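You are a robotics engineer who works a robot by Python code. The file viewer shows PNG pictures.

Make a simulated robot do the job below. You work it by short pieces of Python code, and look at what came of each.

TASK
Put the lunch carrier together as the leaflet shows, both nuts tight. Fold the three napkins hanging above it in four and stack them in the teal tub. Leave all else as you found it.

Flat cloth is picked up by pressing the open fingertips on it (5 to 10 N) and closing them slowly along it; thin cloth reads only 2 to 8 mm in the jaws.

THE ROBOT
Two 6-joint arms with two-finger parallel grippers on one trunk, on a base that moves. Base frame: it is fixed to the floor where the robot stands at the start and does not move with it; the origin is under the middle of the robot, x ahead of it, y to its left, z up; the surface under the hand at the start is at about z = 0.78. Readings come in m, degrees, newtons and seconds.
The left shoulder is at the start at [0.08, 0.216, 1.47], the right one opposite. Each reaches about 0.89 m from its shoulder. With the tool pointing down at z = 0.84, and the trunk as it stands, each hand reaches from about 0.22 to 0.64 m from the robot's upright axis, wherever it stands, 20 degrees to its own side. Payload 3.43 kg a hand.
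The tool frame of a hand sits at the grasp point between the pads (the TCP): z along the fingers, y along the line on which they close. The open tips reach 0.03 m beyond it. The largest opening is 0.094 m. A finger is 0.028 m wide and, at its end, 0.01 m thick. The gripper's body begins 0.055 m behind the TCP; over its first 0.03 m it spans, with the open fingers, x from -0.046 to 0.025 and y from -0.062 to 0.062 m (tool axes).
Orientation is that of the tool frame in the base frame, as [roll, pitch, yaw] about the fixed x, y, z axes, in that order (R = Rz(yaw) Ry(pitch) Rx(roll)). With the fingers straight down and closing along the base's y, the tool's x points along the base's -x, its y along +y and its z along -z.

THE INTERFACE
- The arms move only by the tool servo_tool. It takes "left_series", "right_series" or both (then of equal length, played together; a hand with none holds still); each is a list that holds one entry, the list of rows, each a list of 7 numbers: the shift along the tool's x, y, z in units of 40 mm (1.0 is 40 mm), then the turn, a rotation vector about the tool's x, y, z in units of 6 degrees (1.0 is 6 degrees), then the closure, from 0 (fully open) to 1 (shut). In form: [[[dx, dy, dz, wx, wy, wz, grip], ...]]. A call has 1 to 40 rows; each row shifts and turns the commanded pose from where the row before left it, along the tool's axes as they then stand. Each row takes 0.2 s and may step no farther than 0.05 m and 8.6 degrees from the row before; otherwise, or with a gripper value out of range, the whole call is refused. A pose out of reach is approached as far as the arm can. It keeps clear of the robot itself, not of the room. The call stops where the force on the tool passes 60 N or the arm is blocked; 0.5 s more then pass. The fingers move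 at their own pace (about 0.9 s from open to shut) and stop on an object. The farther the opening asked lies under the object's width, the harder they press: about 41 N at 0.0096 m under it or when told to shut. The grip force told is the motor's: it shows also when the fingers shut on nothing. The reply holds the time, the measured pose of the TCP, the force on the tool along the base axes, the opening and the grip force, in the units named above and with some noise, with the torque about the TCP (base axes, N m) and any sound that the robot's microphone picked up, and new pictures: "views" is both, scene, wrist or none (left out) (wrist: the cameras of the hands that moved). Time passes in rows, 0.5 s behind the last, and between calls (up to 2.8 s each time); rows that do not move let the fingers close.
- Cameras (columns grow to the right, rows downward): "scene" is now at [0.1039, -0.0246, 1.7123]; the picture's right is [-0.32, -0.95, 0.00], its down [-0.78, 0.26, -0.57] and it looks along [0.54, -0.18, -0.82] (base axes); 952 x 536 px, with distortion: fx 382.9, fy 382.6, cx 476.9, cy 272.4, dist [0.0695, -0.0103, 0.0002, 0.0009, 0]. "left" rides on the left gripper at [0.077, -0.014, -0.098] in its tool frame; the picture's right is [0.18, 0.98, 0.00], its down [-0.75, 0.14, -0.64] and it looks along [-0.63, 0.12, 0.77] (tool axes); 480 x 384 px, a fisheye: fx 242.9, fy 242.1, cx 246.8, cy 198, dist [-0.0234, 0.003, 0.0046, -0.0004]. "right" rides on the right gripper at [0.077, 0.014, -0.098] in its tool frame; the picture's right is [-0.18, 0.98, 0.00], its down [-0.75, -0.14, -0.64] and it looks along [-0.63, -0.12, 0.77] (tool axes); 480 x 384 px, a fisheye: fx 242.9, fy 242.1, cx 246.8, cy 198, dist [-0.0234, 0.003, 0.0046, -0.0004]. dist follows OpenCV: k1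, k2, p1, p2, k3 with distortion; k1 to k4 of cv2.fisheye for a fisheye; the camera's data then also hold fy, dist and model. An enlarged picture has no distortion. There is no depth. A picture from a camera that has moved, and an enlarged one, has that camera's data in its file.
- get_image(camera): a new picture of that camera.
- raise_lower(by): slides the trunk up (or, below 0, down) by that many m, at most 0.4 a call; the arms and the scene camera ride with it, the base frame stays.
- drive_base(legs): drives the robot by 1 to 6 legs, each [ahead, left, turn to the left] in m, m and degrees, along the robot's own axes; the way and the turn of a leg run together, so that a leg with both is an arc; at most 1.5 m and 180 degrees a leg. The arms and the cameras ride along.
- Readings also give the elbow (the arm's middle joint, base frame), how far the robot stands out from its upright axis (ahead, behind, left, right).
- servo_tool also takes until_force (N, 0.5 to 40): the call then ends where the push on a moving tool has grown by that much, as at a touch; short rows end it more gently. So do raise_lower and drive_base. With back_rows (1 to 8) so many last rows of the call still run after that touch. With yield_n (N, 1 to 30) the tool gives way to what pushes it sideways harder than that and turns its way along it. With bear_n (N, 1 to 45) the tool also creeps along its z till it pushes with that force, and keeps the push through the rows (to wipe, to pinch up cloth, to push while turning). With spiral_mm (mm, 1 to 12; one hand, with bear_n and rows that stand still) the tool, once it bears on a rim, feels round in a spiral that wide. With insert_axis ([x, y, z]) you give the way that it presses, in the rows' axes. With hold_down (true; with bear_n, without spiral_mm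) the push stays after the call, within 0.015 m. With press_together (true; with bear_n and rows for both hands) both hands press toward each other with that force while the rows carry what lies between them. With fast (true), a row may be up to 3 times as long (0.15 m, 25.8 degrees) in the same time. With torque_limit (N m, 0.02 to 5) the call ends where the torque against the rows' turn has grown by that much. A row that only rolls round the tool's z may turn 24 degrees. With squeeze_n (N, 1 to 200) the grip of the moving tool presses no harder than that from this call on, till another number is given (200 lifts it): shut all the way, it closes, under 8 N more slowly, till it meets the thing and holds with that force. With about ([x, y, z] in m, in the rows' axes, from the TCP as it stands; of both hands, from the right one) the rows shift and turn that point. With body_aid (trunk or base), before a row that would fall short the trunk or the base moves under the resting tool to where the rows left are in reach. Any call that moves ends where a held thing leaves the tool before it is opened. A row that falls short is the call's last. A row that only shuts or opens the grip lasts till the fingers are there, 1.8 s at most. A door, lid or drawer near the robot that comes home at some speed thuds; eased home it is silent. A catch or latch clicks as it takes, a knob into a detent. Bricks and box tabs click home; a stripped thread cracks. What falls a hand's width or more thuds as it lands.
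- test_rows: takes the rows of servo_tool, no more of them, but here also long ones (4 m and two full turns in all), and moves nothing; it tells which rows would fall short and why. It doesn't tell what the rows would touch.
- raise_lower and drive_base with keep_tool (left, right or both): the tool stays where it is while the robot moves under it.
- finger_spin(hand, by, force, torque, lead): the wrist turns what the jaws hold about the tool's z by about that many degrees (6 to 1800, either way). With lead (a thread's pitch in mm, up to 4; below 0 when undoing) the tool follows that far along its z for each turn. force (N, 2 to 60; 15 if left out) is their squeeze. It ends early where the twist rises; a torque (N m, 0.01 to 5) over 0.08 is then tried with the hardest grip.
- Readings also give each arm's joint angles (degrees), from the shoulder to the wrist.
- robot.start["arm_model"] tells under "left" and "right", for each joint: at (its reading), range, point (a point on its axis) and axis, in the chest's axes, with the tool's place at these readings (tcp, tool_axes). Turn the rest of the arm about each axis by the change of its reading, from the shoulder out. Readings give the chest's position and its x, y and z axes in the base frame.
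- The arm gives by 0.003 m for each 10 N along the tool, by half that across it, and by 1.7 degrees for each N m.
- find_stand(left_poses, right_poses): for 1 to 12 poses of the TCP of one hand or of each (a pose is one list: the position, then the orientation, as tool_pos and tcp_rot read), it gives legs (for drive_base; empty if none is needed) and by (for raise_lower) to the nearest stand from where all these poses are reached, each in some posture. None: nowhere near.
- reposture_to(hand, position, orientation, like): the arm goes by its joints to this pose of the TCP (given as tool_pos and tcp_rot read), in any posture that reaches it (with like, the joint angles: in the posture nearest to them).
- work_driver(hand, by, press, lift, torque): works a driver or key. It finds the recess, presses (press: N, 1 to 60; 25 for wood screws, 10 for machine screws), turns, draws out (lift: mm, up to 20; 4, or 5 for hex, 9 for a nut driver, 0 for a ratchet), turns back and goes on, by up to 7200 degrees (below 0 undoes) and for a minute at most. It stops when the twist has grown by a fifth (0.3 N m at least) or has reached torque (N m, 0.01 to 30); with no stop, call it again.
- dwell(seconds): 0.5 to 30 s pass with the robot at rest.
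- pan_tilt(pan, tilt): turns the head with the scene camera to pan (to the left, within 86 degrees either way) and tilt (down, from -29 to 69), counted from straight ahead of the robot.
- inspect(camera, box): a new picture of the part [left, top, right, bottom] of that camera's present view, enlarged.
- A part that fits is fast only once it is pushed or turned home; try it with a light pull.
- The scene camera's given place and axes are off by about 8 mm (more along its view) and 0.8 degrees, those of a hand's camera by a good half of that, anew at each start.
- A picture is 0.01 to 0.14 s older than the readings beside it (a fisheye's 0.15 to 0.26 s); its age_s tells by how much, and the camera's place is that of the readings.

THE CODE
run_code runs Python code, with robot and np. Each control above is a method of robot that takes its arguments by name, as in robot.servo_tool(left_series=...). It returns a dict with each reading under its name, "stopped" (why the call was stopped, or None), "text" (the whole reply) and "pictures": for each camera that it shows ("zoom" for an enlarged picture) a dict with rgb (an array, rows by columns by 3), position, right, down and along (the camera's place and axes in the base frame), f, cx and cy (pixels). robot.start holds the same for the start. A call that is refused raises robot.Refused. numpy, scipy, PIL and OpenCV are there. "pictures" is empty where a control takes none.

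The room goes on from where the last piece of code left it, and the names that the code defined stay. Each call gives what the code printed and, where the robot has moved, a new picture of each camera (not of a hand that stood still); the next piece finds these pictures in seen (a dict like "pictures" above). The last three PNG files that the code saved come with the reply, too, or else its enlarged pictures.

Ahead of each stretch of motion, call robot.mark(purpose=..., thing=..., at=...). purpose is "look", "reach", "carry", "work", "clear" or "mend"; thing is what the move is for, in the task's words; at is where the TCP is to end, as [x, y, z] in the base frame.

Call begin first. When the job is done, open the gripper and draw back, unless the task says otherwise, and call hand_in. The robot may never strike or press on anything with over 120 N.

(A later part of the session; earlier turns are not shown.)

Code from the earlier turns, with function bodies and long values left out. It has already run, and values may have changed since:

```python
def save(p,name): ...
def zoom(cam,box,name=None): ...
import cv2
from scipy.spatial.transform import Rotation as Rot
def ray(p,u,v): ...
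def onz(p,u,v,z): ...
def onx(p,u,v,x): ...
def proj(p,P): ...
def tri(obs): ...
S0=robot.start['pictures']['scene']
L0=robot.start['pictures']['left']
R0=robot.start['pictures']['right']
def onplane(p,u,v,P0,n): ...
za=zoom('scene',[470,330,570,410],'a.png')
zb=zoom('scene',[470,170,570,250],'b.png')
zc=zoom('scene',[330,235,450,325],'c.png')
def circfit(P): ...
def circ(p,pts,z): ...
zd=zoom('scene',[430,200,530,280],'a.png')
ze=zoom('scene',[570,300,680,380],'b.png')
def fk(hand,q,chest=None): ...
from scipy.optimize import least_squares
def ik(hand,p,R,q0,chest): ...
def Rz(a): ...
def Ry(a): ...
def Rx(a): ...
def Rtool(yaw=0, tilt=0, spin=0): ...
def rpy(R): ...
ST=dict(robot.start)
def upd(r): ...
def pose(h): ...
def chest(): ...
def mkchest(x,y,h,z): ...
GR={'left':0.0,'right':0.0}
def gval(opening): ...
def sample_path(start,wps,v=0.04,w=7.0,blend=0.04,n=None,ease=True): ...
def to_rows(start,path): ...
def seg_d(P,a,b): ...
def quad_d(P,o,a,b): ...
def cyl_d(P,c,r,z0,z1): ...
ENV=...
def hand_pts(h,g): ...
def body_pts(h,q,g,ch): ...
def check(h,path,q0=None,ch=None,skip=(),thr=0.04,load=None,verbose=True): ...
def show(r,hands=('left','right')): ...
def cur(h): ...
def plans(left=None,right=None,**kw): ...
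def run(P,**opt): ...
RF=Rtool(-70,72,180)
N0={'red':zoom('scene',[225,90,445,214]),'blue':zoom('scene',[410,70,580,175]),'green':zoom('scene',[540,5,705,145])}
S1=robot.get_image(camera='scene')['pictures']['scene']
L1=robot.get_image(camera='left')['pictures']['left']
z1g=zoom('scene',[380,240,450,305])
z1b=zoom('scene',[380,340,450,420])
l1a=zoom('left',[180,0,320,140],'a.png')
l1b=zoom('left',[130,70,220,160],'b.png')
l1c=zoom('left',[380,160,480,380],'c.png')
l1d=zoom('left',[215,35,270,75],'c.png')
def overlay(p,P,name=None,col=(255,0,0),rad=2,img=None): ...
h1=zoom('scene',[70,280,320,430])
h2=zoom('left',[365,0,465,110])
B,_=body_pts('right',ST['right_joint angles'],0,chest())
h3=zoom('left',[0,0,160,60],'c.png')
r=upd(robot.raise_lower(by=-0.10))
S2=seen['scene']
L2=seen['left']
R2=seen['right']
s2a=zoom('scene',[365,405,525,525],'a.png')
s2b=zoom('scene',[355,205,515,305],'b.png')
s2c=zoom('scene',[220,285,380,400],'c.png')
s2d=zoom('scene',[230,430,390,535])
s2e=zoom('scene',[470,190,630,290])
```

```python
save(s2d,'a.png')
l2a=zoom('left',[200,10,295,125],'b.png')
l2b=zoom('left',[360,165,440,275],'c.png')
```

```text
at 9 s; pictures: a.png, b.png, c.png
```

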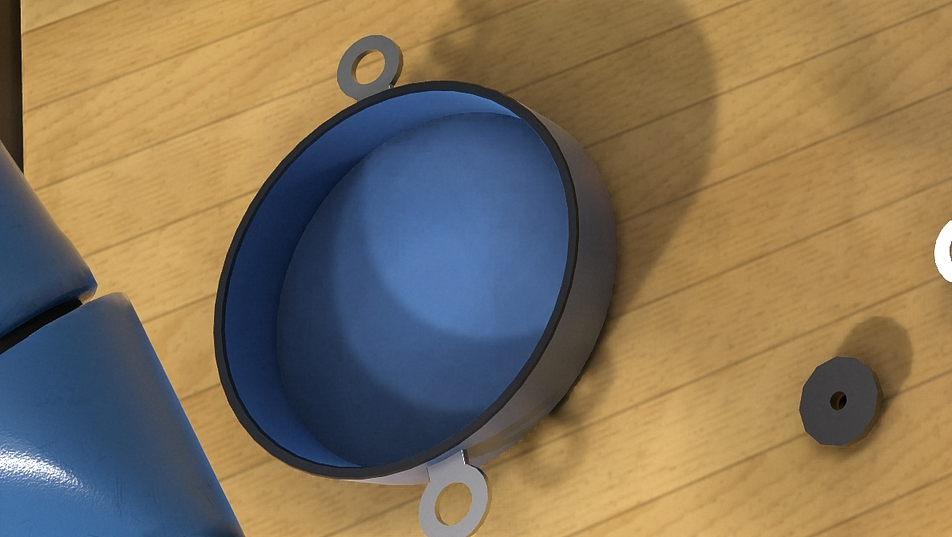

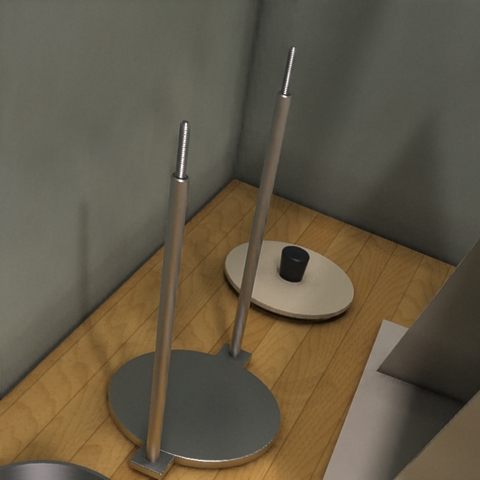

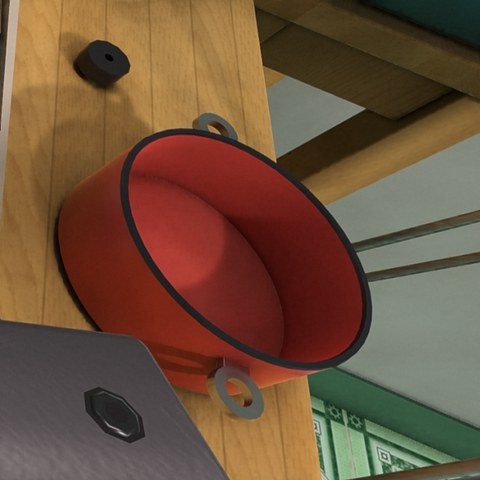

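```python
def tag(p,cam):
    p['cam']=cam; p['poses']={h:pose(h) for h in('left','right')}; p['gaps']={h:ST[h+'_finger_gap'] for h in('left','right')}; return p
def zoom(cam,box,name=None):
    r=robot.inspect(camera=cam, box=[int(round(b)) for b in box]); p=tag(r['pictures']['zoom'],cam)
    if name: save(p,name)
    return p
def img(cam): return tag(robot.get_image(camera=cam)['pictures'][cam],cam)
for p in (S0,S1,za,zb,zc,zd,ze,z1g,z1b,h1,*N0.values()): p['cam']='scene'
for p in (L0,L1,l1a,l1b,l1d,h3): p['cam']='left'
R0['cam']='right'
for p in (S2,s2a,s2b,s2c,s2d,s2e): tag(p,'scene')
for p in (L2,l2a,l2b): tag(p,'left')
tag(R2,'right')
OBS=[] # (name,pic,u,v,sigma_px)
def ob(name,*lst):
    for o in lst: OBS.append((name,o[0],o[1],o[2],o[3] if len(o)>3 else 1.0))
ob('tipL',(zb,303,171),(l1a,132,159),(s2b,385,156),(l2a,184.5,122))
ob('tipR',(zb,641,79),(l1a,193,120),(s2b,734.5,58.5),(l2a,293,47))
ob('shL',(zb,302,212),(l1a,131.5,185),(s2b,392.5,192),(l2a,180,177))
ob('shR',(zb,634,120),(s2b,734.5,95),(l2a,284,95))
ob('leafTL',(zd,430,234),(l1a,265,169),(s2b,131.5,487),(s2c,793.5,52))
ob('leafTR',(S0,630.5,179),(l1a,356,45),(S2,583,217.5))
ob('leafBL',(za,337,77),(s2a,365,73),(L0,132,95))
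ob('redL',(za,319,306),(s2a,304.5,322.5),(l2b,236.5,390),(L0,156,31),(R0,365,124))
ob('redR',(s2a,658,177.5),(l2b,215.5,128),(R0,257,139))
ob('nut1',(za,193,455),(z1b,902,388.5),(s2a,190.5,457),(s2d,838.5,400.5),(L0,212,13),(R0,390,97))
ob('nut2',(s2a,737,45.5),(l2b,109.5,58),(R0,226,161),(L0,46,69),(R2,421,59.5))
ob('grFar',(z1g,409,83),(zc,573,91),(l1b,122,300),(s2c,551,57))
ob('grNear',(z1g,498.5,424),(s2c,574.5,319.5))
ob('blFar',(z1b,400,80),(s2d,369,68),(L0,294.5,152),(L1,250.5,202.5))
ob('blNear',(z1b,550,459.5),(s2d,453.5,503.5),(L0,315,41))
ob('hNear',(zc,289.5,478),(s2c,231,459.5))
ob('knob',(l1a,215,233),(l1d,231,207),(l2a,295,254))
ob('corner',(S0,605,179),(l1d,137,72,3),(l2a,237,179,1.5),(S2,567,206))
ob('footL',(l1a,129,343),(l2a,153,458)); ob('footR',(l1a,179,291),(l2a,236,353))
# tool-frame points of the left hand
ob('T:left:sc1',(s2c,135,122),(L2,99,241.5,.7)); ob('T:left:sc2',(s2c,153,157),(L2,163.5,253.5,.7)); ob('T:left:sc3',(s2c,198,245),(L2,331,270.5,.7)); ob('T:left:sc4',(s2c,218,283),(L2,380,272,.7))
CAL={c:np.zeros(6) for c in('scene','left','right')}
def corr(p,cal=None):
    c=(cal or CAL)[p['cam']]; M=np.array([p['right'],p['down'],p['along']],float).T
    M=Rot.from_matrix(M).as_matrix()
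    q=dict(p); q['position']=np.array(p['position'])+M@c[:3]; M2=M@Rot.from_rotvec(c[3:]).as_matrix()
    q['right'],q['down'],q['along']=M2.T; return q
PTS={}
def world(name,x,p):
    if name.startswith('T:'):
        pp,RR=p['poses'][name.split(':')[1]]; return pp+RR@x
    return x
PRI=[]  # functions of (pts) -> residual list
def bundle(verbose=True):
    names=sorted({o[0] for o in OBS}); x0=[]
    for n in names:
        if n not in PTS:
            oo=[o for o in OBS if o[0]==n]
            P=tri([(corr(o[1]),o[2],o[3]) for o in oo])[0] if len(oo)>1 else onz(corr(oo[0][1]),oo[0][2],oo[0][3],0.8)
            if n.startswith('T:'):
                pp,RR=oo[0][1]['poses'][n.split(':')[1]]; P=RR.T@(P-pp)
            PTS[n]=P
        x0+=list(PTS[n])
    cams=['scene','left','right']; x0=np.r_[np.concatenate([CAL[c] for c in cams]),x0]
    def f(x):
        cal={c:x[6*i:6*i+6] for i,c in enumerate(cams)}; pts={n:x[18+3*i:21+3*i] for i,n in enumerate(names)}; res=[]; cache={}
        for n,p,u,v,s in OBS:
            if id(p) not in cache: cache[id(p)]=corr(p,cal)
            q=cache[id(p)]; W=world(n,pts[n],p); d=np.linalg.norm(W-q['position'])
            sig=np.hypot(s,p['f']*0.0005/d) if not(n.startswith('T:') and p['cam']!='scene') else s
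            res+=list((proj(q,W)[0]-(u,v))/sig)
        for c in cams:
            k=1 if c=='scene' else 0.6
            res+=list(cal[c][:3]/(0.006*k))+list(cal[c][3:]/(np.radians(0.6)*k))
        for g in PRI: res+=list(g(pts))
        return np.array(res)
    s=least_squares(f,x0,loss='soft_l1',f_scale=1.5,x_scale=0.001)
    for i,c in enumerate(cams): CAL[c]=s.x[6*i:6*i+6]
    for i,n in enumerate(names): PTS[n]=s.x[18+3*i:21+3*i]
    r=f(s.x); cov=np.linalg.inv(s.jac.T@s.jac); sd=np.sqrt(np.diag(cov))
    if verbose:
        for i,c in enumerate(cams): print(c,CAL[c][:3]*1000,np.degrees(CAL[c][3:]),'sd',np.round(sd[6*i:6*i+3]*1000,1),np.round(np.degrees(sd[6*i+3:6*i+6]),2))
        print('rms',np.sqrt(np.mean(r[:2*len(OBS)]**2)),[(o[0],o[1]['cam'],round(o[1]['f']),np.round(r[2*i:2*i+2],1).tolist()) for i,o in enumerate(OBS) if np.abs(r[2*i:2*i+2]).max()>2])
    return names,sd
PRI.append(lambda P:[(P['T:left:sc1'][1]+P['T:left:sc4'][1])/0.001,(P['T:left:sc2'][1]+P['T:left:sc3'][1])/0.001,(P['T:left:sc1'][2]-P['T:left:sc4'][2])/0.0003,(P['T:left:sc1'][0]-P['T:left:sc4'][0])/0.0003])
names,sd=bundle()
for i,n in enumerate(names): print(n,PTS[n],np.round(sd[18+3*i:21+3*i]*1000,1))
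print(np.linalg.norm(PTS['shL']-PTS['shR']),np.linalg.norm(PTS['redL']-PTS['redR']),np.linalg.norm(PTS['grFar']-PTS['grNear']),np.linalg.norm(PTS['blFar']-PTS['blNear']))
```

```text
scene [ 0.0584  3.0684 16.3203] [ 0.0714 -0.167   1.2466] sd [2.6 2.6 2.5] [0.14 0.13 0.16]
left [2.7922 1.4219 2.0579] [-0.4413  0.5065  0.1192] sd [0.5 0.8 1.9] [0.11 0.15 0.16]
right [ 0.3154  0.6756 -5.4533] [-0.0939  0.1057 -0.0031] sd [2.  2.  2.8] [0.3  0.3  0.28]
rms 1.5056281552153095 [('tipL', 'left', 533, [6.3, 1.3]), ('tipR', 'left', 533, [5.9, 2.6]), ('tipR', 'left', 676, [-2.6, -1.8]), ('shL', 'left', 533, [6.5, 1.3]), ('leafTL', 'left', 533, [4.2, 3.8]), ('leafTR', 'scene', 383, [-0.4, -4.8]), ('leafTR', 'scene', 383, [-0.6, -5.3]), ('nut2', 'scene', 1787, [-0.3, 2.7]), ('corner', 'left', 1752, [5.5, 2.1]), ('corner', 'left', 676, [-1.6, -2.0]), ('footL', 'left', 533, [4.2, -0.5]), ('footR', 'left', 533, [2.1, -1.4])]
T:left:sc1 [ 0.0257 -0.0397 -0.0635] [1.2 0.6 1.6]
T:left:sc2 [ 0.026  -0.0218 -0.0634] [1.4 0.5 1.6]
T:left:sc3 [ 0.0258  0.0217 -0.0635] [1.3 0.5 1.6]
T:left:sc4 [ 0.0256  0.0397 -0.0637] [1.2 0.6 1.6]
blFar [0.524  0.0299 0.8207] [1.5 1.  2.5]
blNear [0.3776 0.0141 0.8189] [1.5 1.  3.1]
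corner [ 0.9314 -0.761   0.7775] [4.1 4.8 4.5]
footL [ 0.8054 -0.3155  0.778 ] [4.1 8.8 7.9]
footR [ 0.7944 -0.4289  0.8026] [ 6.1 18.9 12.1]
grFar [ 0.8325 -0.0491  0.8149] [1.8 1.  2.4]
grNear [ 0.6816 -0.0442  0.8191] [2.2 1.  3.6]
hNear [0.6835 0.1226 0.7863] [2.2 1.4 3.6]
knob [ 0.7851 -0.5035  0.8503] [ 3.2 10.5  4.8]
leafBL [ 0.4872 -0.2053  0.7827] [1.5 1.  3.3]
leafTL [ 0.6378 -0.1923  1.0438] [1.7 1.1 2.7]
leafTR [ 0.6856 -0.6152  1.0452] [3.1 3.4 3.2]
nut1 [ 0.368  -0.1055  0.792 ] [1.3 0.9 2.8]
nut2 [ 0.4397 -0.3609  0.7933] [1.4 1.1 2.4]
redL [ 0.3938 -0.1612  0.8205] [1.2 0.9 2.1]
redR [ 0.3974 -0.3089  0.8199] [1.3 1.1 2.4]
shL [ 0.8017 -0.3066  0.9527] [1.3 1.3 1.8]
shR [ 0.8039 -0.4543  0.9513] [1.6 1.5 2.1]
tipL [ 0.8025 -0.3068  0.9739] [1.3 1.3 1.8]
tipR [ 0.805  -0.4546  0.9729] [1.8 1.5 2.2]
0.14772779441830758 0.1477269342438028 0.1510282857208148 0.1472365099606505
at 9 s; pictures: none, as the robot has not moved
```

```python
STAND=1; SOFF={0:np.zeros(3)}; SPOS={0:np.array([0,0.,0]),1:np.array([0.149,-0.228,0])}
for p in (S0,S1,za,zb,zc,zd,ze,z1g,z1b,h1,*N0.values(),L0,L1,l1a,l1b,l1d,h3,R0): p['stand']=0
for p in (S2,s2a,s2b,s2c,s2d,s2e,L2,l2a,l2b,R2): p['stand']=1
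def tag(p,cam):
    p['cam']=cam; p['stand']=STAND; p['poses']={h:pose(h) for h in('left','right')}; p['gaps']={h:ST[h+'_finger_gap'] for h in('left','right')}; return p
def corr(p,cal=None,soff=None):
    c=(cal or CAL)[p['cam']]; M=np.array([p['right'],p['down'],p['along']],float).T
    M=Rot.from_matrix(M).as_matrix()
    q=dict(p); pos=np.array(p['position'])+M@c[:3]; M2=M@Rot.from_rotvec(c[3:]).as_matrix()
    so=(soff or SOFF).get(p['stand'])
    if so is not None:
        Q=Rz(np.degrees(so[2])); c0=SPOS[p['stand']]; pos=c0+Q@(pos-c0)+np.r_[so[:2],0]; M2=Q@M2
    q['position']=pos; q['right'],q['down'],q['along']=M2.T; return q
def bundle(verbose=True):
    names=sorted({o[0] for o in OBS}); x0=[]
    for n in names:
        if n not in PTS:
            oo=[o for o in OBS if o[0]==n]
            P=tri([(corr(o[1]),o[2],o[3]) for o in oo])[0] if len(oo)>1 else onz(corr(oo[0][1]),oo[0][2],oo[0][3],0.8)
            if n.startswith('T:'):
                pp,RR=oo[0][1]['poses'][n.split(':')[1]]; P=RR.T@(P-pp)
            PTS[n]=P
        x0+=list(PTS[n])
    cams=['scene','left','right']; sts=sorted(SOFF); K=18+3*len(sts)
    x0=np.r_[np.concatenate([CAL[c] for c in cams]),np.concatenate([SOFF[s] for s in sts]),x0]
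    def f(x):
        cal={c:x[6*i:6*i+6] for i,c in enumerate(cams)}; so={s:x[18+3*i:21+3*i] for i,s in enumerate(sts)}
        pts={n:x[K+3*i:K+3+3*i] for i,n in enumerate(names)}; res=[]; cache={}
        for n,p,u,v,s in OBS:
            T=n.startswith('T:'); key=(id(p),T)
            if key not in cache: cache[key]=corr(p,cal,{-1:0} if T else so)
            q=cache[key]; W=world(n,pts[n],p); d=np.linalg.norm(W-q['position'])
            sig=np.hypot(s,p['f']*0.0005/d) if not(T and p['cam']==n.split(':')[1]) else s
            res+=list((proj(q,W)[0]-(u,v))/sig)
        for c in cams:
            k=1 if c=='scene' else 0.6
            res+=list(cal[c][:3]/(np.array([0.006,0.006,0.01])*k))+list(cal[c][3:]/(np.radians(0.6)*k))
        for s in sts: res+=list(so[s]/np.array([0.01,0.01,0.015]))
        for g in PRI: res+=list(g(pts))
        return np.array(res)
    s=least_squares(f,x0,loss='soft_l1',f_scale=1.5,x_scale=0.001,max_nfev=30)
    for i,c in enumerate(cams): CAL[c]=s.x[6*i:6*i+6]
    for i,c in enumerate(sts): SOFF[c]=s.x[18+3*i:21+3*i]
    for i,n in enumerate(names): PTS[n]=s.x[K+3*i:K+3+3*i]
    r=f(s.x); cov=np.linalg.inv(s.jac.T@s.jac); sd=np.sqrt(np.diag(cov))
    if verbose:
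        for i,c in enumerate(cams): print(c,np.round(CAL[c][:3]*1000,1),np.round(np.degrees(CAL[c][3:]),2),'sd',np.round(sd[6*i:6*i+3]*1000,1),np.round(np.degrees(sd[6*i+3:6*i+6]),2))
        print('stands',{k:(np.round(v[:2]*1000,1),round(np.degrees(v[2]),2)) for k,v in SOFF.items()})
        print('rms',np.sqrt(np.mean(r[:2*len(OBS)]**2)),[(o[0],o[1]['cam'],round(o[1]['f']),np.round(r[2*i:2*i+2],1).tolist()) for i,o in enumerate(OBS) if np.abs(r[2*i:2*i+2]).max()>2])
    return {n:sd[K+3*i:K+3+3*i] for i,n in enumerate(names)}
PRI.append(lambda P:[(P['footL'][0]-P['shL'][0])/0.001,(P['footL'][1]-P['shL'][1])/0.001,(P['footR'][0]-P['shR'][0])/0.001,(P['footR'][1]-P['shR'][1])/0.001,(P['shL'][2]-P['shR'][2])/0.0003,(P['grFar'][2]-P['grNear'][2])/0.0003,(P['blFar'][2]-P['blNear'][2])/0.0003,(P['redL'][2]-P['redR'][2])/0.0003,(P['nut1'][2]-P['nut2'][2])/0.0003])
sd=bundle()
for n in sd: print(n,PTS[n],np.round(sd[n]*1000,1))
D=lambda a,b: round(float(np.linalg.norm(PTS[a]-PTS[b])),4)
print(D('shL','shR'),D('redL','redR'),D('grFar','grNear'),D('blFar','blNear'))
```

```text
scene [ 1.9 -1.  14. ] [-0.09 -0.34  0.84] sd [3.  2.6 6.2] [0.15 0.18 0.2 ]
left [2.6 2.9 1.3] [-0.28  0.49 -0.06] sd [0.5 1.2 3.2] [0.14 0.14 0.19]
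right [-1.6  1.3 -5.9] [-0.29  0.13 -0.22] sd [2.5 2.1 3.9] [0.35 0.31 0.31]
stands {0: (array([-1.4,  2.4]), np.float64(-0.24))}
rms 1.3227387329146396 [('tipL', 'left', 533, [4.4, 1.3]), ('tipL', 'scene', 2058, [0.7, 2.2]), ('tipR', 'left', 533, [4.0, 2.4]), ('tipR', 'scene', 2058, [0.4, 2.8]), ('tipR', 'left', 676, [-2.0, -2.0]), ('shL', 'left', 533, [4.5, 1.6]), ('shR', 'scene', 2058, [0.2, 3.6]), ('leafTL', 'scene', 2572, [-0.6, -2.1]), ('leafTL', 'left', 533, [2.8, 2.6]), ('leafTR', 'scene', 383, [-0.5, -4.1]), ('leafTR', 'scene', 383, [-0.5, -3.4]), ('nut2', 'scene', 1787, [-0.1, 4.5]), ('nut2', 'left', 775, [-2.4, -1.1]), ('knob', 'left', 676, [0.8, -2.5]), ('corner', 'left', 1752, [3.1, 1.9]), ('footL', 'left', 533, [2.0, -1.4])]
T:left:sc1 [ 0.0253 -0.0396 -0.0651] [1.7 0.6 2.8]
T:left:sc2 [ 0.0259 -0.0217 -0.0652] [1.8 0.5 2.9]
T:left:sc3 [ 0.0254  0.0216 -0.065 ] [1.7 0.5 2.9]
T:left:sc4 [ 0.0252  0.0396 -0.0651] [1.7 0.6 2.9]
blFar [0.5227 0.0307 0.8194] [1.9 2.1 2.5]
blNear [0.3753 0.0138 0.8193] [2.4 2.2 2.5]
corner [ 0.9329 -0.7589  0.7794] [4.3 5.7 4.4]
footL [ 0.8024 -0.306   0.7857] [1.7 1.6 2.6]
footR [ 0.8037 -0.4531  0.7877] [2.  1.9 2.5]
grFar [ 0.83   -0.0476  0.8168] [1.9 1.6 2.5]
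grNear [ 0.6817 -0.0429  0.8169] [1.6 1.7 2.5]
hNear [0.6803 0.1236 0.7878] [2.2 2.5 3.6]
knob [ 0.7927 -0.5285  0.8403] [ 4.5 13.9  6.3]
leafBL [ 0.4868 -0.2061  0.7814] [2.1 1.4 3.3]
leafTL [ 0.6382 -0.1919  1.0447] [1.7 1.5 2.9]
leafTR [ 0.6839 -0.6131  1.0474] [3.4 3.7 3.6]
nut1 [ 0.3664 -0.1064  0.7919] [2.4 1.8 2.4]
nut2 [ 0.4394 -0.3628  0.792 ] [2.3 1.6 2.4]
redL [ 0.3927 -0.1621  0.8196] [2.2 1.6 2.3]
redR [ 0.3971 -0.3107  0.8196] [2.4 1.6 2.3]
shL [ 0.8027 -0.3058  0.9528] [1.6 1.3 2.4]
shR [ 0.8043 -0.453   0.9527] [1.9 1.6 2.4]
tipL [ 0.8032 -0.3058  0.9744] [1.6 1.3 2.4]
tipR [ 0.8059 -0.4537  0.9739] [2.1 1.7 2.8]
0.1473 0.1487 0.1483 0.1483
at 9 s; pictures: none, as the robot has not moved
```

```python
for nm in 'S0 S1 zb z1g h1 S2 s2a s2b s2c L0 L1 l1a l1b l1d L2 l2a l2b'.split():
    p=globals()[nm]; print(nm,p['position'],p['along'],p['right'],p['f'],p['cx'],p['cy'],p['rgb'].shape[:2])
for n in ('tipL','tipR','shL','shR','leafTL','leafTR','nut2','knob','corner'):
    print(n,[(round(o[1]['f']),np.round(proj(corr(o[1]),PTS[n])[0]-o[2:4],1).tolist()) for o in OBS if o[0]==n])
print(tri([(l1a,132,159),(l2a,184.5,122)]),tri([(zb,303,171),(s2b,385,156)]),tri([(s2b,385,156),(l2a,184.5,122)]))
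print(tri([(l1a,215,233),(l2a,295,254)]),tri([(l1d,231,207),(l2a,295,254)]),onz(l2a,295,254,0.81),onz(l1d,231,207,0.81))
```

```text
S0 [ 0.1039 -0.0246  1.7123] [ 0.5376 -0.1787 -0.824 ] [-0.3155 -0.9489  0.    ] 382.9 476.9 272.4 (536, 952)
S1 [ 0.1038 -0.0242  1.7123] [ 0.5377 -0.1789 -0.824 ] [-0.3155 -0.9489  0.0002] 382.9 476.9 272.4 (536, 952)
zb [ 0.1039 -0.0246  1.7123] [ 0.5376 -0.1787 -0.824 ] [-0.3155 -0.9489  0.    ] 2579.5 187.0 687.1 (537, 952)
z1g [ 0.1038 -0.0242  1.7123] [ 0.5377 -0.1789 -0.824 ] [-0.3155 -0.9489  0.0002] 3160.8 985.1 267.3 (537, 952)
h1 [ 0.1038 -0.0242  1.7123] [ 0.5377 -0.1789 -0.824 ] [-0.3155 -0.9489  0.0002] 1394.4 1456.9 -26.1 (537, 952)
S2 [ 0.2529 -0.2556  1.6123] [ 0.5376 -0.1788 -0.824 ] [-0.3156 -0.9489  0.    ] 382.9 476.9 272.4 (536, 952)
s2a [ 0.2529 -0.2556  1.6123] [ 0.5376 -0.1788 -0.824 ] [-0.3156 -0.9489  0.    ] 1787.2 622.9 -611.5 (537, 952)
s2b [ 0.2529 -0.2556  1.6123] [ 0.5376 -0.1788 -0.824 ] [-0.3156 -0.9489  0.    ] 2057.8 699.1 361.7 (537, 952)
s2c [ 0.2529 -0.2556  1.6123] [ 0.5376 -0.1788 -0.824 ] [-0.3156 -0.9489  0.    ] 1803.3 1291.2 -57.9 (537, 952)
L0 [ 0.3812 -0.0671  1.0972] [ 0.6312  0.116  -0.7669] [-0.1821  0.9833 -0.0012] 242.9 246.8 198.0 (384, 480)
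L1 [0.5095 0.2702 1.203 ] [ 0.07   -0.5444 -0.8359] [-0.9027 -0.3912  0.1793] 242.9 246.8 198.0 (384, 480)
l1a [0.5095 0.2702 1.203 ] [ 0.07   -0.5444 -0.8359] [-0.9027 -0.3912  0.1793] 533.0 229.1 610.3 (480, 480)
l1b [0.5095 0.2702 1.203 ] [ 0.07   -0.5444 -0.8359] [-0.9027 -0.3912  0.1793] 974.0 583.2 634.9 (480, 480)
l1d [0.5095 0.2702 1.203 ] [ 0.07   -0.5444 -0.8359] [-0.9027 -0.3912  0.1793] 1751.7 277.7 1445.0 (480, 480)
L2 [0.6584 0.0387 1.1033] [ 0.0703 -0.5431 -0.8367] [-0.9037 -0.3898  0.1771] 242.9 246.8 198.0 (384, 480)
l2a [0.6584 0.0387 1.1033] [ 0.0703 -0.5431 -0.8367] [-0.9037 -0.3898  0.1771] 676.1 237.3 690.7 (480, 480)
l2b [0.6584 0.0387 1.1033] [ 0.0703 -0.5431 -0.8367] [-0.9037 -0.3898  0.1771] 774.8 -382.2 139.5 (480, 480)
tipL [(2580, [-0.9, -1.5]), (533, [4.7, 1.4]), (2058, [1.1, 3.4]), (676, [-1.7, -1.4])]
tipR [(2580, [-0.4, -1.1]), (533, [4.3, 2.5]), (2058, [0.6, 4.3]), (676, [-2.4, -2.3])]
shL [(2580, [-0.7, -2.4]), (533, [4.9, 1.7]), (2058, [1.2, 2.8]), (676, [-1.5, -0.4])]
shR [(2580, [-0.0, -0.3]), (2058, [0.3, 5.5]), (676, [-0.3, -2.2])]
leafTL [(2572, [-1.0, -3.7]), (533, [3.1, 2.9]), (2058, [-0.1, -0.2]), (1803, [0.2, -0.2])]
leafTR [(383, [-0.5, -4.2]), (533, [1.4, 1.3]), (383, [-0.5, -3.5])]
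nut2 [(1787, [-0.2, 6.6]), (775, [-3.0, -1.4]), (243, [0.5, 0.7]), (243, [-0.6, 0.7]), (243, [-0.0, -1.2])]
knob [(533, [-0.3, 0.9]), (1752, [-0.5, 0.8]), (676, [0.9, -2.8])]
corner [(383, [-1.8, 0.0]), (1752, [9.7, 5.9]), (676, [-2.3, -3.0]), (383, [0.6, -0.3])]
(array([ 0.7615, -0.1974,  1.019 ]), [0.001657448083170452, 0.0016574480831707756]) (array([ 0.7976, -0.3043,  0.985 ]), [0.0015338797596500548, 0.0015338797596500104]) (array([ 0.8063, -0.3052,  0.9765]), [0.0025022708614130824, 0.0025022708614131674])
(array([ 0.7873, -0.4746,  0.8685]), [0.0015092129878047915, 0.0015092129878052842]) (array([ 0.7876, -0.4758,  0.8676]), [0.0011796292723570475, 0.0011796292723572008]) [ 0.8186 -0.598   0.81  ] [ 0.8363 -0.6072  0.81  ]
at 9 s; pictures: none, as the robot has not moved
```

```python
r=upd(robot.dwell(seconds=0.5)); show(r); print(r['chest position'],r['robot x, y, heading'])
s3b=zoom('scene',[355,205,515,305]); l3a=zoom('left',[200,10,295,125])
def shift(a,b):
    A=cv2.cvtColor(a['rgb'],cv2.COLOR_RGB2GRAY).astype(np.float32);B=cv2.cvtColor(b['rgb'],cv2.COLOR_RGB2GRAY).astype(np.float32)
    return cv2.phaseCorrelate(A,B)
print(shift(s2b,s3b),s3b['position'],s3b['along'],s3b['right']); print(shift(l2a,l3a),l3a['position'],l3a['along'],l3a['right'])
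```

```text
t 9.8 stopped None
  left [0.6685, -0.0309, 0.9999] [179.6, -71.9, -69.5] F [-1.0, -2.3, 2.8] T [0.37, 0.11, 0.33] gap 0.051 0.0
  right [0.4887, -0.5426, 0.9] [-180.0, 0.0, 180.0] F [2.1, -1.4, -0.3] T [0.19, 0.25, 0.02] gap 0.0939 0.0
[0.1494, -0.2311, 1.3698] [0.1485, -0.2282, -0.2]
((0.10329818435951665, 0.13577348329334882), 0.9443101223604179) [ 0.253  -0.2556  1.6123] [ 0.5375 -0.1788 -0.8241] [-0.3156 -0.9489  0.0001]
((-0.18305502435595145, 0.271220384767787), 0.9259430695904626) [0.6584 0.0386 1.1028] [ 0.0701 -0.5432 -0.8367] [-0.9036 -0.3899  0.1775]
at 10 s; pictures: scene, 053_zoom.png, 054_zoom.png
```

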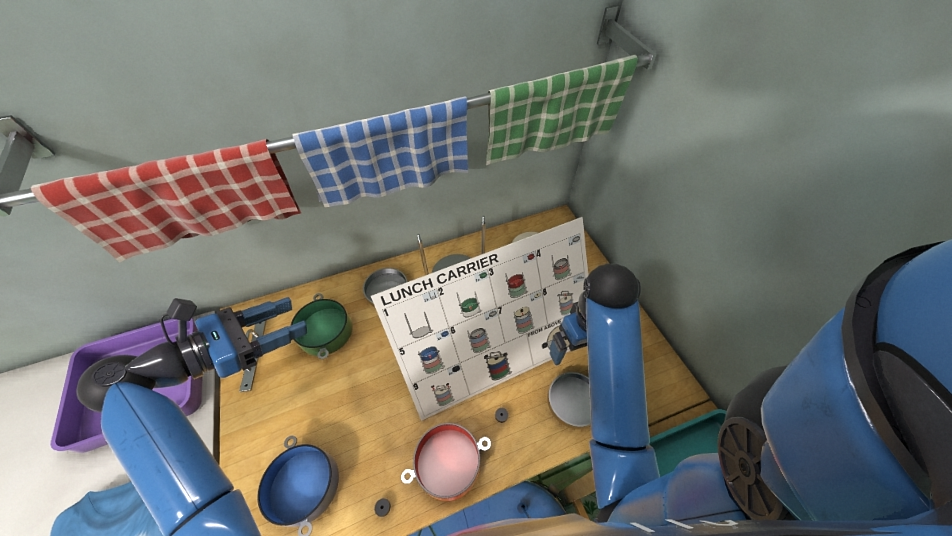

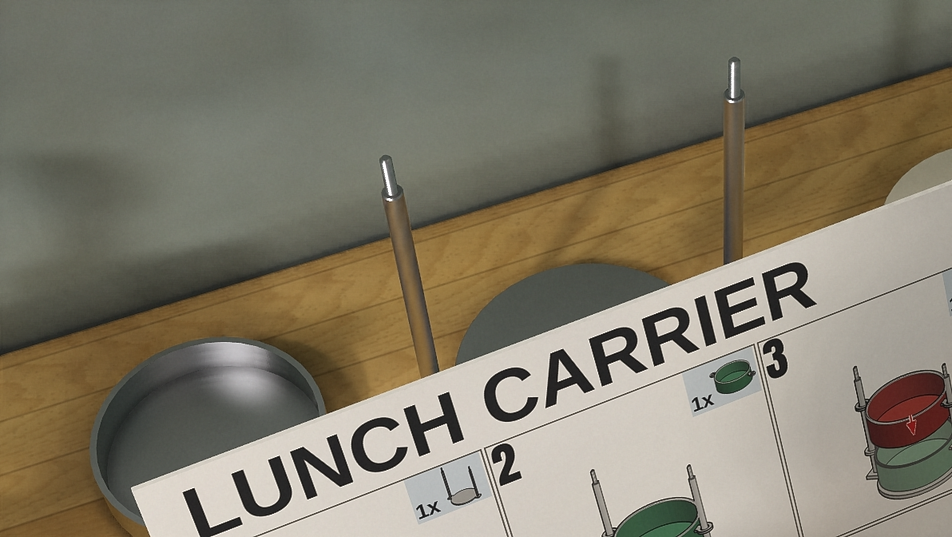

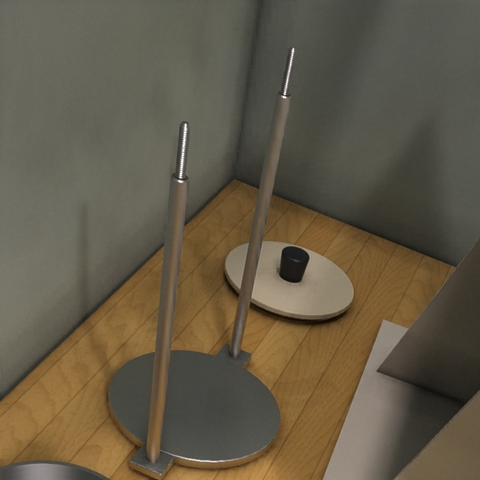

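```python
OBS[:]=[o for o in OBS if not any(o[1] is p for p in(l1a,l1b,l1d,L1)) and o[0] not in('knob',)]
PRI.append(lambda P:[(P['footL'][2]-P['footR'][2])/0.0003])
sd=bundle()
for n in sd: print(n,PTS[n],np.round(sd[n]*1000,1))
print(D('shL','shR'),D('redL','redR'),D('grFar','grNear'),D('blFar','blNear'))
```

```text
scene [-1.7  3.6 14. ] [0.2  0.01 0.99] sd [3.8 3.  6.6] [0.18 0.22 0.21]
left [2.8 3.7 2.3] [-0.02  0.24 -0.12] sd [0.6 1.2 3.4] [0.16 0.14 0.19]
right [-2.2  1.2 -4.5] [-0.14 -0.01 -0.08] sd [2.6 2.  3.8] [0.31 0.3  0.29]
stands {0: (array([-0.8,  1.1]), np.float64(-0.01))}
rms 0.34243741839409203 []
T:left:sc1 [ 0.0237 -0.0399 -0.0642] [1.8 0.6 2.9]
T:left:sc2 [ 0.0238 -0.0219 -0.064 ] [1.9 0.5 2.9]
T:left:sc3 [ 0.024   0.0219 -0.0641] [1.9 0.5 2.9]
T:left:sc4 [ 0.0237  0.0399 -0.0642] [1.8 0.6 2.9]
blFar [0.5243 0.0297 0.8174] [1.9 2.1 2.7]
blNear [0.3768 0.0131 0.8174] [2.5 2.3 2.7]
corner [ 0.9366 -0.7668  0.7763] [4.2 6.4 4.2]
footL [ 0.8041 -0.3071  0.7868] [1.6 1.7 2.5]
footR [ 0.8064 -0.456   0.7868] [1.9 2.2 2.5]
grFar [ 0.8301 -0.0497  0.8181] [2.2 1.6 3. ]
grNear [ 0.6818 -0.0448  0.8181] [1.8 1.6 3. ]
hNear [0.6836 0.1224 0.7838] [2.2 2.5 3.7]
leafBL [ 0.4869 -0.2069  0.7829] [2.1 1.4 3.3]
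leafTL [ 0.6375 -0.1922  1.0439] [2.1 1.5 3.3]
leafTR [ 0.6785 -0.6151  1.0404] [12.  11.5 15.1]
nut1 [ 0.3674 -0.107   0.7914] [2.5 1.8 2.2]
nut2 [ 0.441  -0.3638  0.7914] [2.3 1.6 2.2]
redL [ 0.394  -0.163   0.8177] [2.3 1.6 2.1]
redR [ 0.3982 -0.3115  0.8177] [2.5 1.6 2.1]
shL [ 0.8041 -0.3074  0.952 ] [1.6 1.5 2.3]
shR [ 0.8068 -0.4557  0.9519] [1.9 2.  2.4]
tipL [ 0.8047 -0.3074  0.9737] [1.5 1.5 2.3]
tipR [ 0.8074 -0.4559  0.9734] [1.9 2.1 2.5]
0.1484 0.1485 0.1485 0.1484
at 10 s; pictures: none, as the robot has not moved
```

```python
ENV['leaflet']=lambda P:quad_d(P,(0.487,-0.207,0.78),(0.6375,-0.192,1.045),(0.532,-0.632,0.78))
ENV['prop']=lambda P:np.minimum(seg_d(P,(0.60,-0.27,0.96),(0.68,-0.26,0.78)),seg_d(P,(0.63,-0.56,0.96),(0.71,-0.55,0.78)))
ENV['green']=lambda P:cyl_d(P,(0.756,-0.047),0.062,0.78,0.832)
ENV['blue']=lambda P:cyl_d(P,(0.4505,0.0214),0.062,0.78,0.832)
ENV['red']=lambda P:cyl_d(P,(0.396,-0.237),0.062,0.78,0.832)
def hold(P,n=1):
    return {h:p+[p[-1]]*n for h,p in P.items()}
rod=np.array([0.8043,-0.3073,0.92]); zt=RF[:,2]
G0=rod+zt*0.003
P=plans(left=[(G0-zt*0.15+[0,0,0.0],RF,None),(G0-zt*0.05,RF,None,0.03)])
check('left',P['left']+sample_path(P['left'][-1],[(G0,RF,None)]),thr=0.06)
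robot.mark(purpose='reach',thing='lunch carrier frame',at=G0.tolist())
r=run(hold(P))
l4=zoom('left',[180,20,320,200]); overlay(corr(l4),[PTS[k] for k in('tipL','shL','footL','tipR','shR','footR')]+[rod],'a.png')
```

```text
left n 12 ikerr 0.0mm 0.0deg @10 jump 6 qend [-12, 31, 0, 49, 75, -56, 89] {'leaflet': (0.049, 'fore', 11), 'napkins': (0.026, 'hand', 4)}
t 12.2 stopped None
  left [0.7887, -0.2659, 0.9348] [179.7, -72.0, -69.6] F [-0.7, -0.2, 1.5] T [0.17, 0.15, 0.19] gap 0.051 0.0
  | left joints allow a turn about the tool's z of: [260.0, -70.0]
at 12 s; pictures: scene, left, a.png
```

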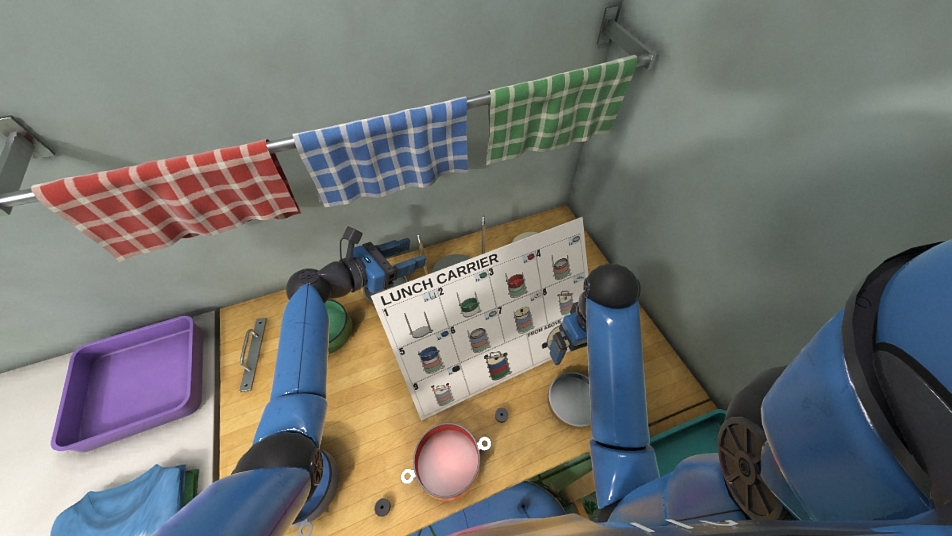

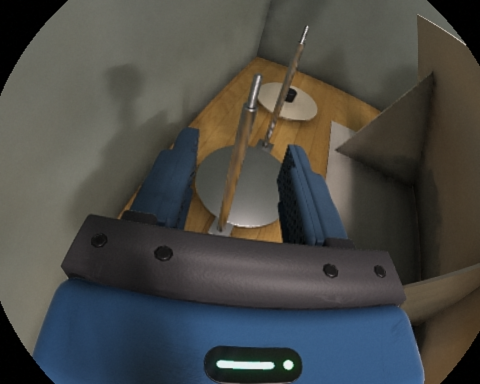

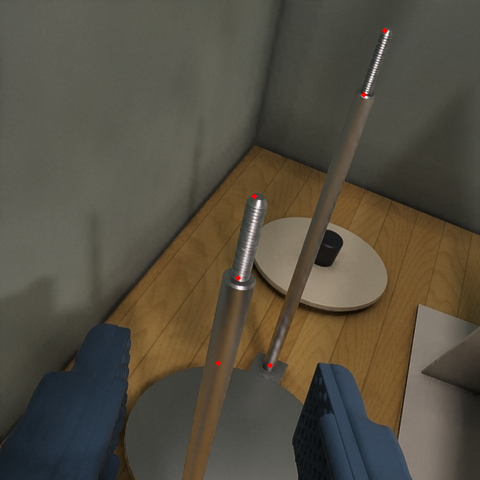

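```python
l4b=zoom('left',[245,70,330,130],'a.png'); l4c=zoom('left',[380,0,470,90],'b.png')
ob('tipL',(l4,258,198,1.5)); ob('shL',(l4,240,280,1.5)); ob('tipR',(l4,387.5,30)); ob('shR',(l4,367,95)); ob('footR',(l4,270,367)); ob('corner',(l4,254,145,1.5))
F0=np.array(ST['left_wrist_force']);T0=np.array(ST['left_torque'])
P=plans(left=[(G0,RF,None,0.025)]); P['left']+=[(G0,RF,1.0)]
r=run(P)
robot.mark(purpose='carry',thing='lunch carrier frame',at=[0.605,0.114,0.92])
P=plans(left=[(G0+[0,0,0.02],RF,1.0,0.012)]); r=run(hold(P,2))
l5=zoom('left',[180,20,320,200],'c.png')
```

```text
t 14.0 stopped None
  left [0.8052, -0.3097, 0.919] [179.7, -72.0, -69.7] F [-2.6, 0.0, 1.2] T [0.26, -0.04, 0.2] gap 0.0132 41.3
  | left joints allow a turn about the tool's z of: [260.0, -80.0]
t 16.0 stopped None
  left [0.8057, -0.3103, 0.9395] [-179.2, -71.7, -70.9] F [-1.5, -2.0, -4.1] T [0.68, -0.01, 0.36] gap 0.0132 41.1
  | left joints allow a turn about the tool's z of: [260.0, -70.0]
at 16 s; pictures: scene, left, a.png, b.png, c.png
```

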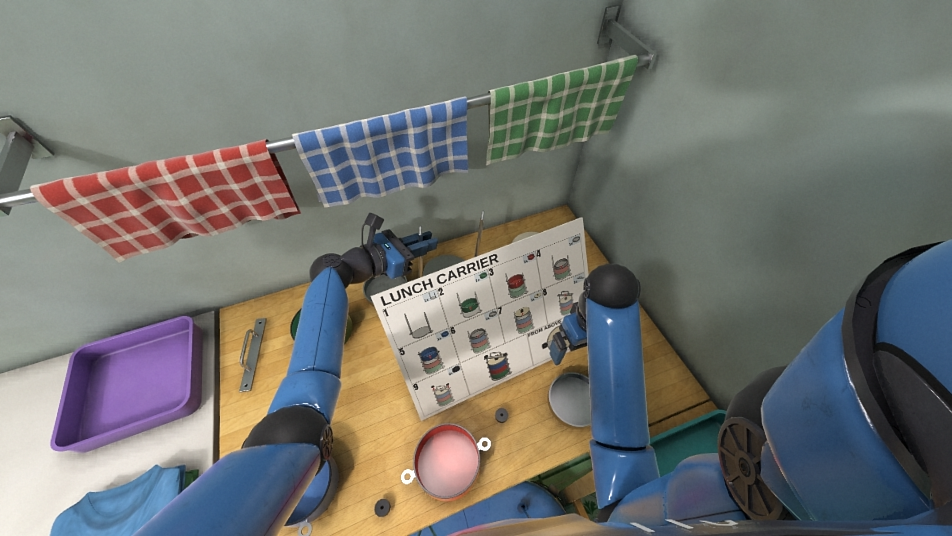

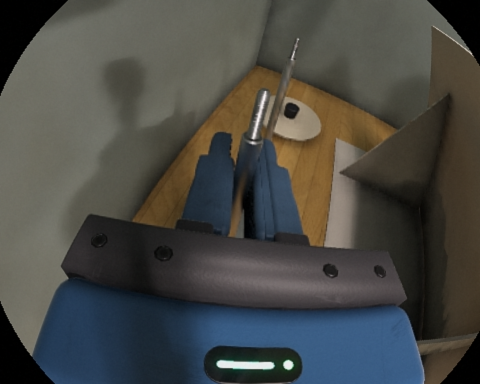

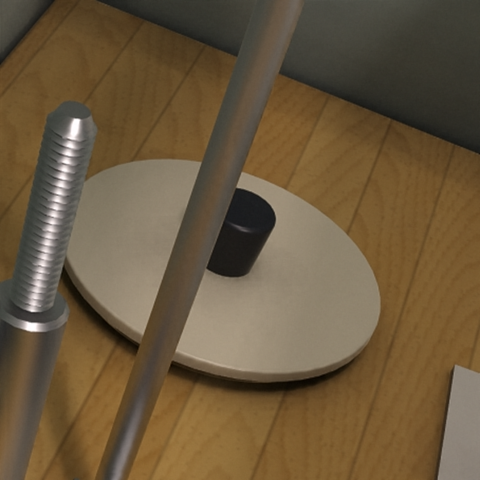

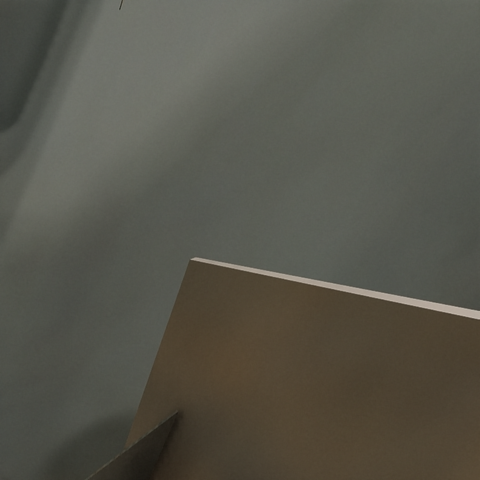

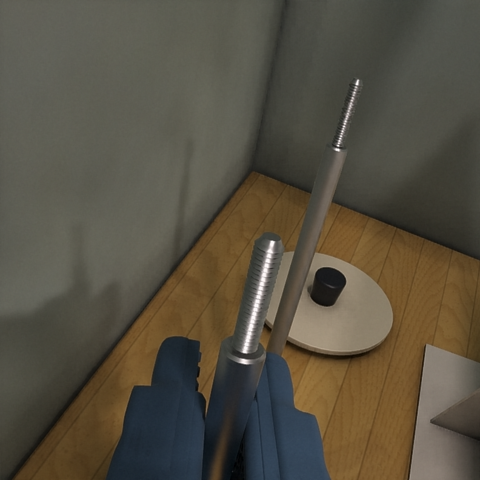

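```python
s5=zoom('scene',[365,195,525,295],'a.png')
ob('leafTR',(l4c,191,259)); ob('knobtop',(l2a,295,254),(l4b,246,208,3))
```

```text
at 16 s; pictures: a.png
```

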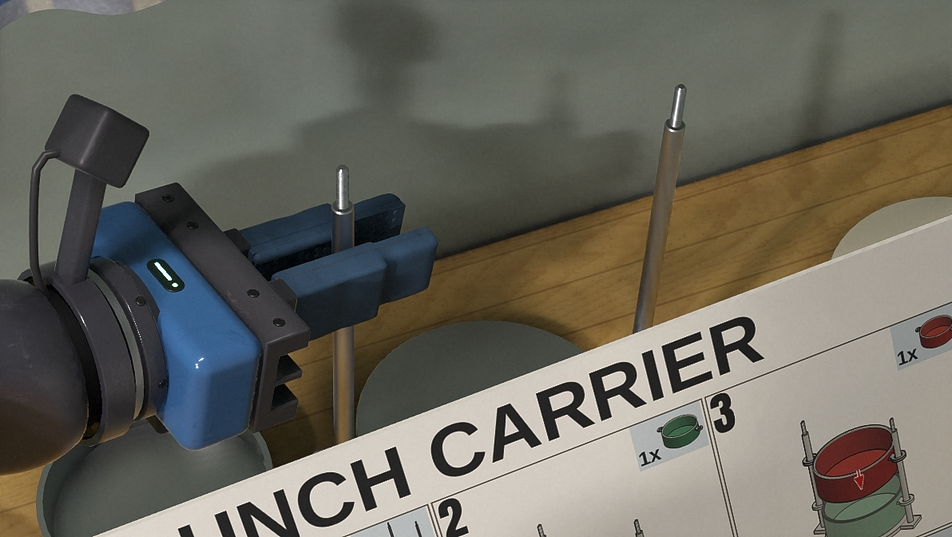

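```python
def T(*o): 
    P,e=tri([(corr(a[0]),a[1],a[2]) for a in o]); return P,round(max(e)*1000,1)
tl=T((s5,342,166),(l5,269,238)); sl=T((s5,343,207),(l5,243,349)); tr=T((s5,681,85),(l5,357.5,80)); sr=T((s5,675,126),(l5,337,148))
print(tl,sl,tr,sr)
v=sr[0]-sl[0]; print('rod line',v,np.linalg.norm(v),np.degrees(np.arcsin(v[2]/np.linalg.norm(v))))
p,R=pose('left'); print('in tool',R.T@(sl[0]-p),R.T@(tl[0]-p),R.T@(sr[0]-p))
sd=bundle(); print(PTS['leafTR'],PTS['knobtop'],PTS['shL'],PTS['shR'])
```

```text
(array([ 0.8077, -0.3151,  0.9934]), 0.3) (array([ 0.8063, -0.3122,  0.9718]), 0.1) (array([ 0.8224, -0.4612,  0.9719]), 0.7) (array([ 0.821 , -0.458 ,  0.9503]), 0.3)
rod line [ 0.0147 -0.1458 -0.0215] 0.14810362565547736 -8.358554774189384
in tool [ 0.0313 -0.0001 -0.0083] [ 0.0528 -0.0005 -0.012 ] [0.0556 0.0358 0.1334]
scene [-3.6  3.2 18.7] [0.11 0.06 1.  ] sd [3.4 2.6 4.4] [0.15 0.2  0.16]
left [2.7 3.3 4.2] [-0.    0.29 -0.02] sd [0.5 0.6 2.7] [0.08 0.11 0.14]
right [-0.6  1.2 -3.4] [-0.12  0.03 -0.04] sd [2.1 1.9 3.2] [0.31 0.29 0.28]
stands {0: (array([0.2, 0.2]), np.float64(-0.03))}
rms 0.3995437658423375 []
[ 0.6771 -0.611   1.0423] [ 0.8112 -0.5974  0.8078] [ 0.8029 -0.3065  0.9519] [ 0.8052 -0.4538  0.9519]
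at 16 s; pictures: none, as the robot has not moved
```

```python
P=plans(left=[(G0+[-0.01,0.003,0.05],RF,1.0,0.012)]); r=run(hold(P,2))
l6=zoom('left',[180,20,320,200],'a.png'); s6=zoom('scene',[365,185,525,285],'b.png')
```

```text
t 17.5 stopped None
  left [0.7953, -0.3065, 0.969] [179.7, -72.3, -69.8] F [-0.2, -1.7, -4.3] T [0.65, 0.22, 0.19] gap 0.0132 41.1
  | left joints allow a turn about the tool's z of: [270.0, -70.0]
at 18 s; pictures: scene, left, a.png, b.png
```

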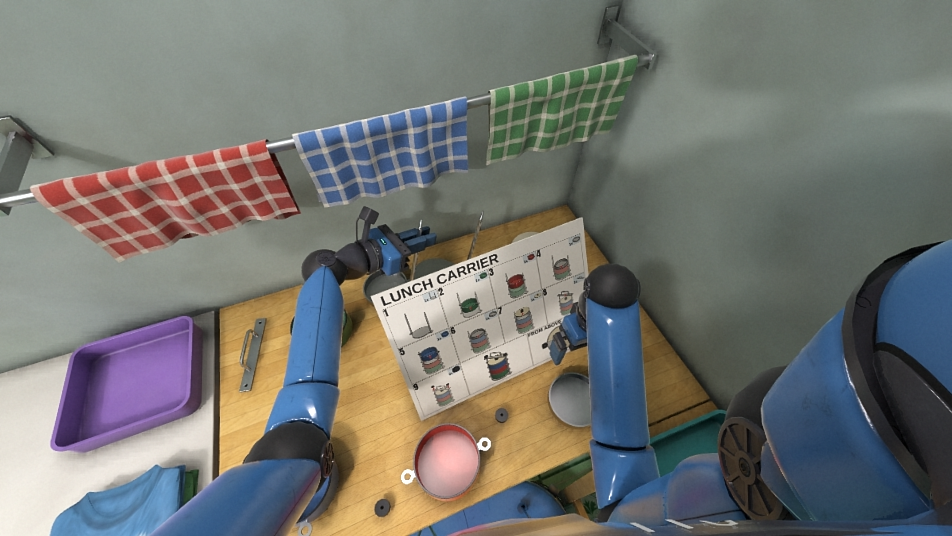

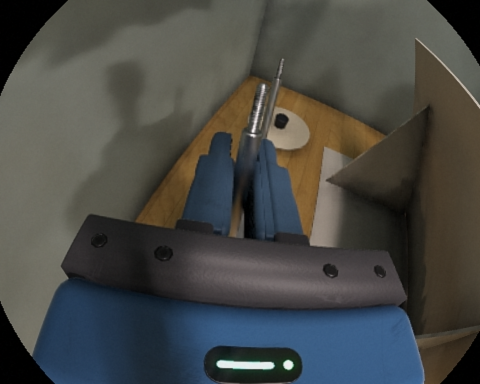

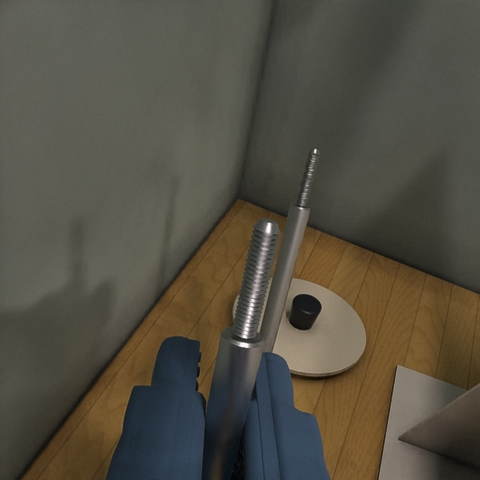

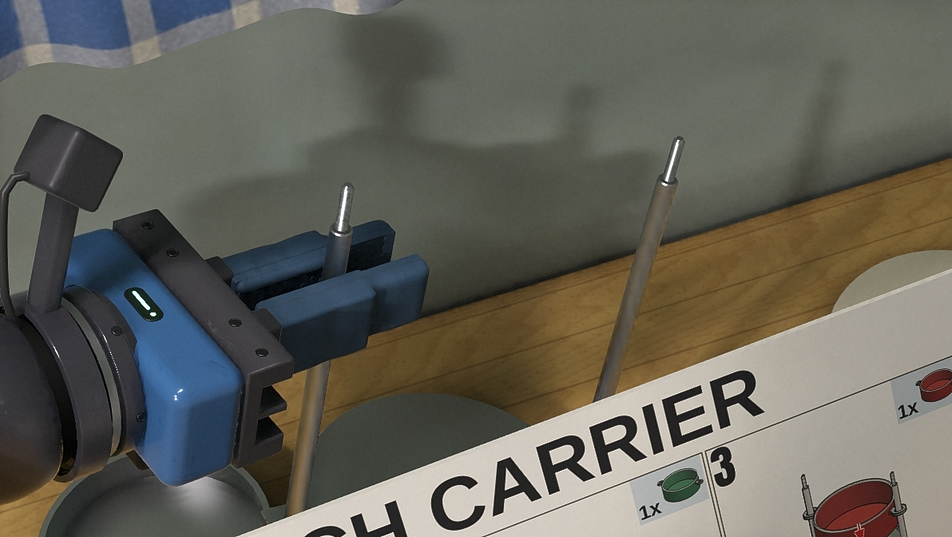

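```python
def framepose(sl,sr,tl,tr):
    e=(sr-sl)+(tr-tl); e/=np.linalg.norm(e); u=(tl-sl)+(tr-sr); u-=e*(u@e); u/=np.linalg.norm(u)
    return (sl+sr)/2-u*0.172, np.array([e,np.cross(u,e),u]).T
tl=T((s6,348,184),(l6,267,224)); sl=T((s6,341,230),(l6,243,338)); tr=T((s6,680,137),(l6,315,150)); sr=T((s6,668,181),(l6,299,207))
print(tl,sl,tr,sr)
fc,fR=framepose(sl[0],sr[0],tl[0],tr[0]); print(fc,fR,'tilt',np.degrees(np.arccos(fR[2,2])),'far tab',fc+fR@[0.085,0,0],'near tab',fc+fR@[-0.085,0,0])
p,R=pose('left'); print('in tool',R.T@(sl[0]-p),R.T@(tl[0]-p),R.T@(sr[0]-p))
```

```text
(array([ 0.7995, -0.3184,  1.0195]), 0.3) (array([ 0.797 , -0.3124,  0.9991]), 0.7) (array([ 0.8192, -0.4581,  0.9755]), 0.1) (array([ 0.8171, -0.4521,  0.9545]), 0.7)
[ 0.7885 -0.333   0.8131] [[ 0.1344  0.985   0.1079]
 [-0.9447  0.1602 -0.2863]
 [-0.2993 -0.0634  0.9521]] tilt 17.813249480304552 far tab [ 0.7999 -0.4133  0.7876] near tab [ 0.7771 -0.2527  0.8385]
in tool [ 0.0305  0.0005 -0.0034] [ 0.052   0.0001 -0.0034] [0.0301 0.0291 0.1419]
at 18 s; pictures: none, as the robot has not moved
```

```python
def frame_pts():
    a=np.linspace(0,2*np.pi,16,endpoint=False); P=[(0.06*np.cos(t),0.06*np.sin(t),0,0.001) for t in a]+[(0,0,0,0.001),(0.03,0,0,0.001)]
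    for s in(-1,1): P+=[(s*0.085,0,0,0.001)]+[(s*0.07425,0,z,0.005) for z in np.linspace(0.02,0.194,6)]
    return np.array(P)
fp=frame_pts(); load=np.c_[(fc+fp[:,:3]@fR.T-p)@R,fp[:,3]]
P=plans(left=[((0.78,-0.275,1.0),RF,1.0,0.015),((0.745,-0.13,1.035),RF,1.0,0.025),((0.70,0.02,1.04),RF,1.0,0.025),((0.603,0.066,1.03),RF,1.0,0.025)])
check('left',P['left'],load=load,thr=0.05)
```

```text
left n 21 ikerr 0.2mm 0.1deg @20 jump 4 qend [41, 9, 0, 101, 79, -115, 104] {'table': (0.012, 'load', 0), 'leaflet': (0.048, 'fore', 0), 'napkins': (-0.011, 'hand', 3), 'green': (0.026, 'load', 15), 'dish1': (0.028, 'load', 0)}
at 18 s; pictures: none, as the robot has not moved
```

```python
N1={'red':zoom('scene',[20,125,310,275],'a.png'),'blue':zoom('scene',[280,85,490,215],'b.png'),'green':zoom('scene',[470,35,670,175],'c.png')}
```

```text
at 18 s; pictures: a.png, b.png, c.png
```

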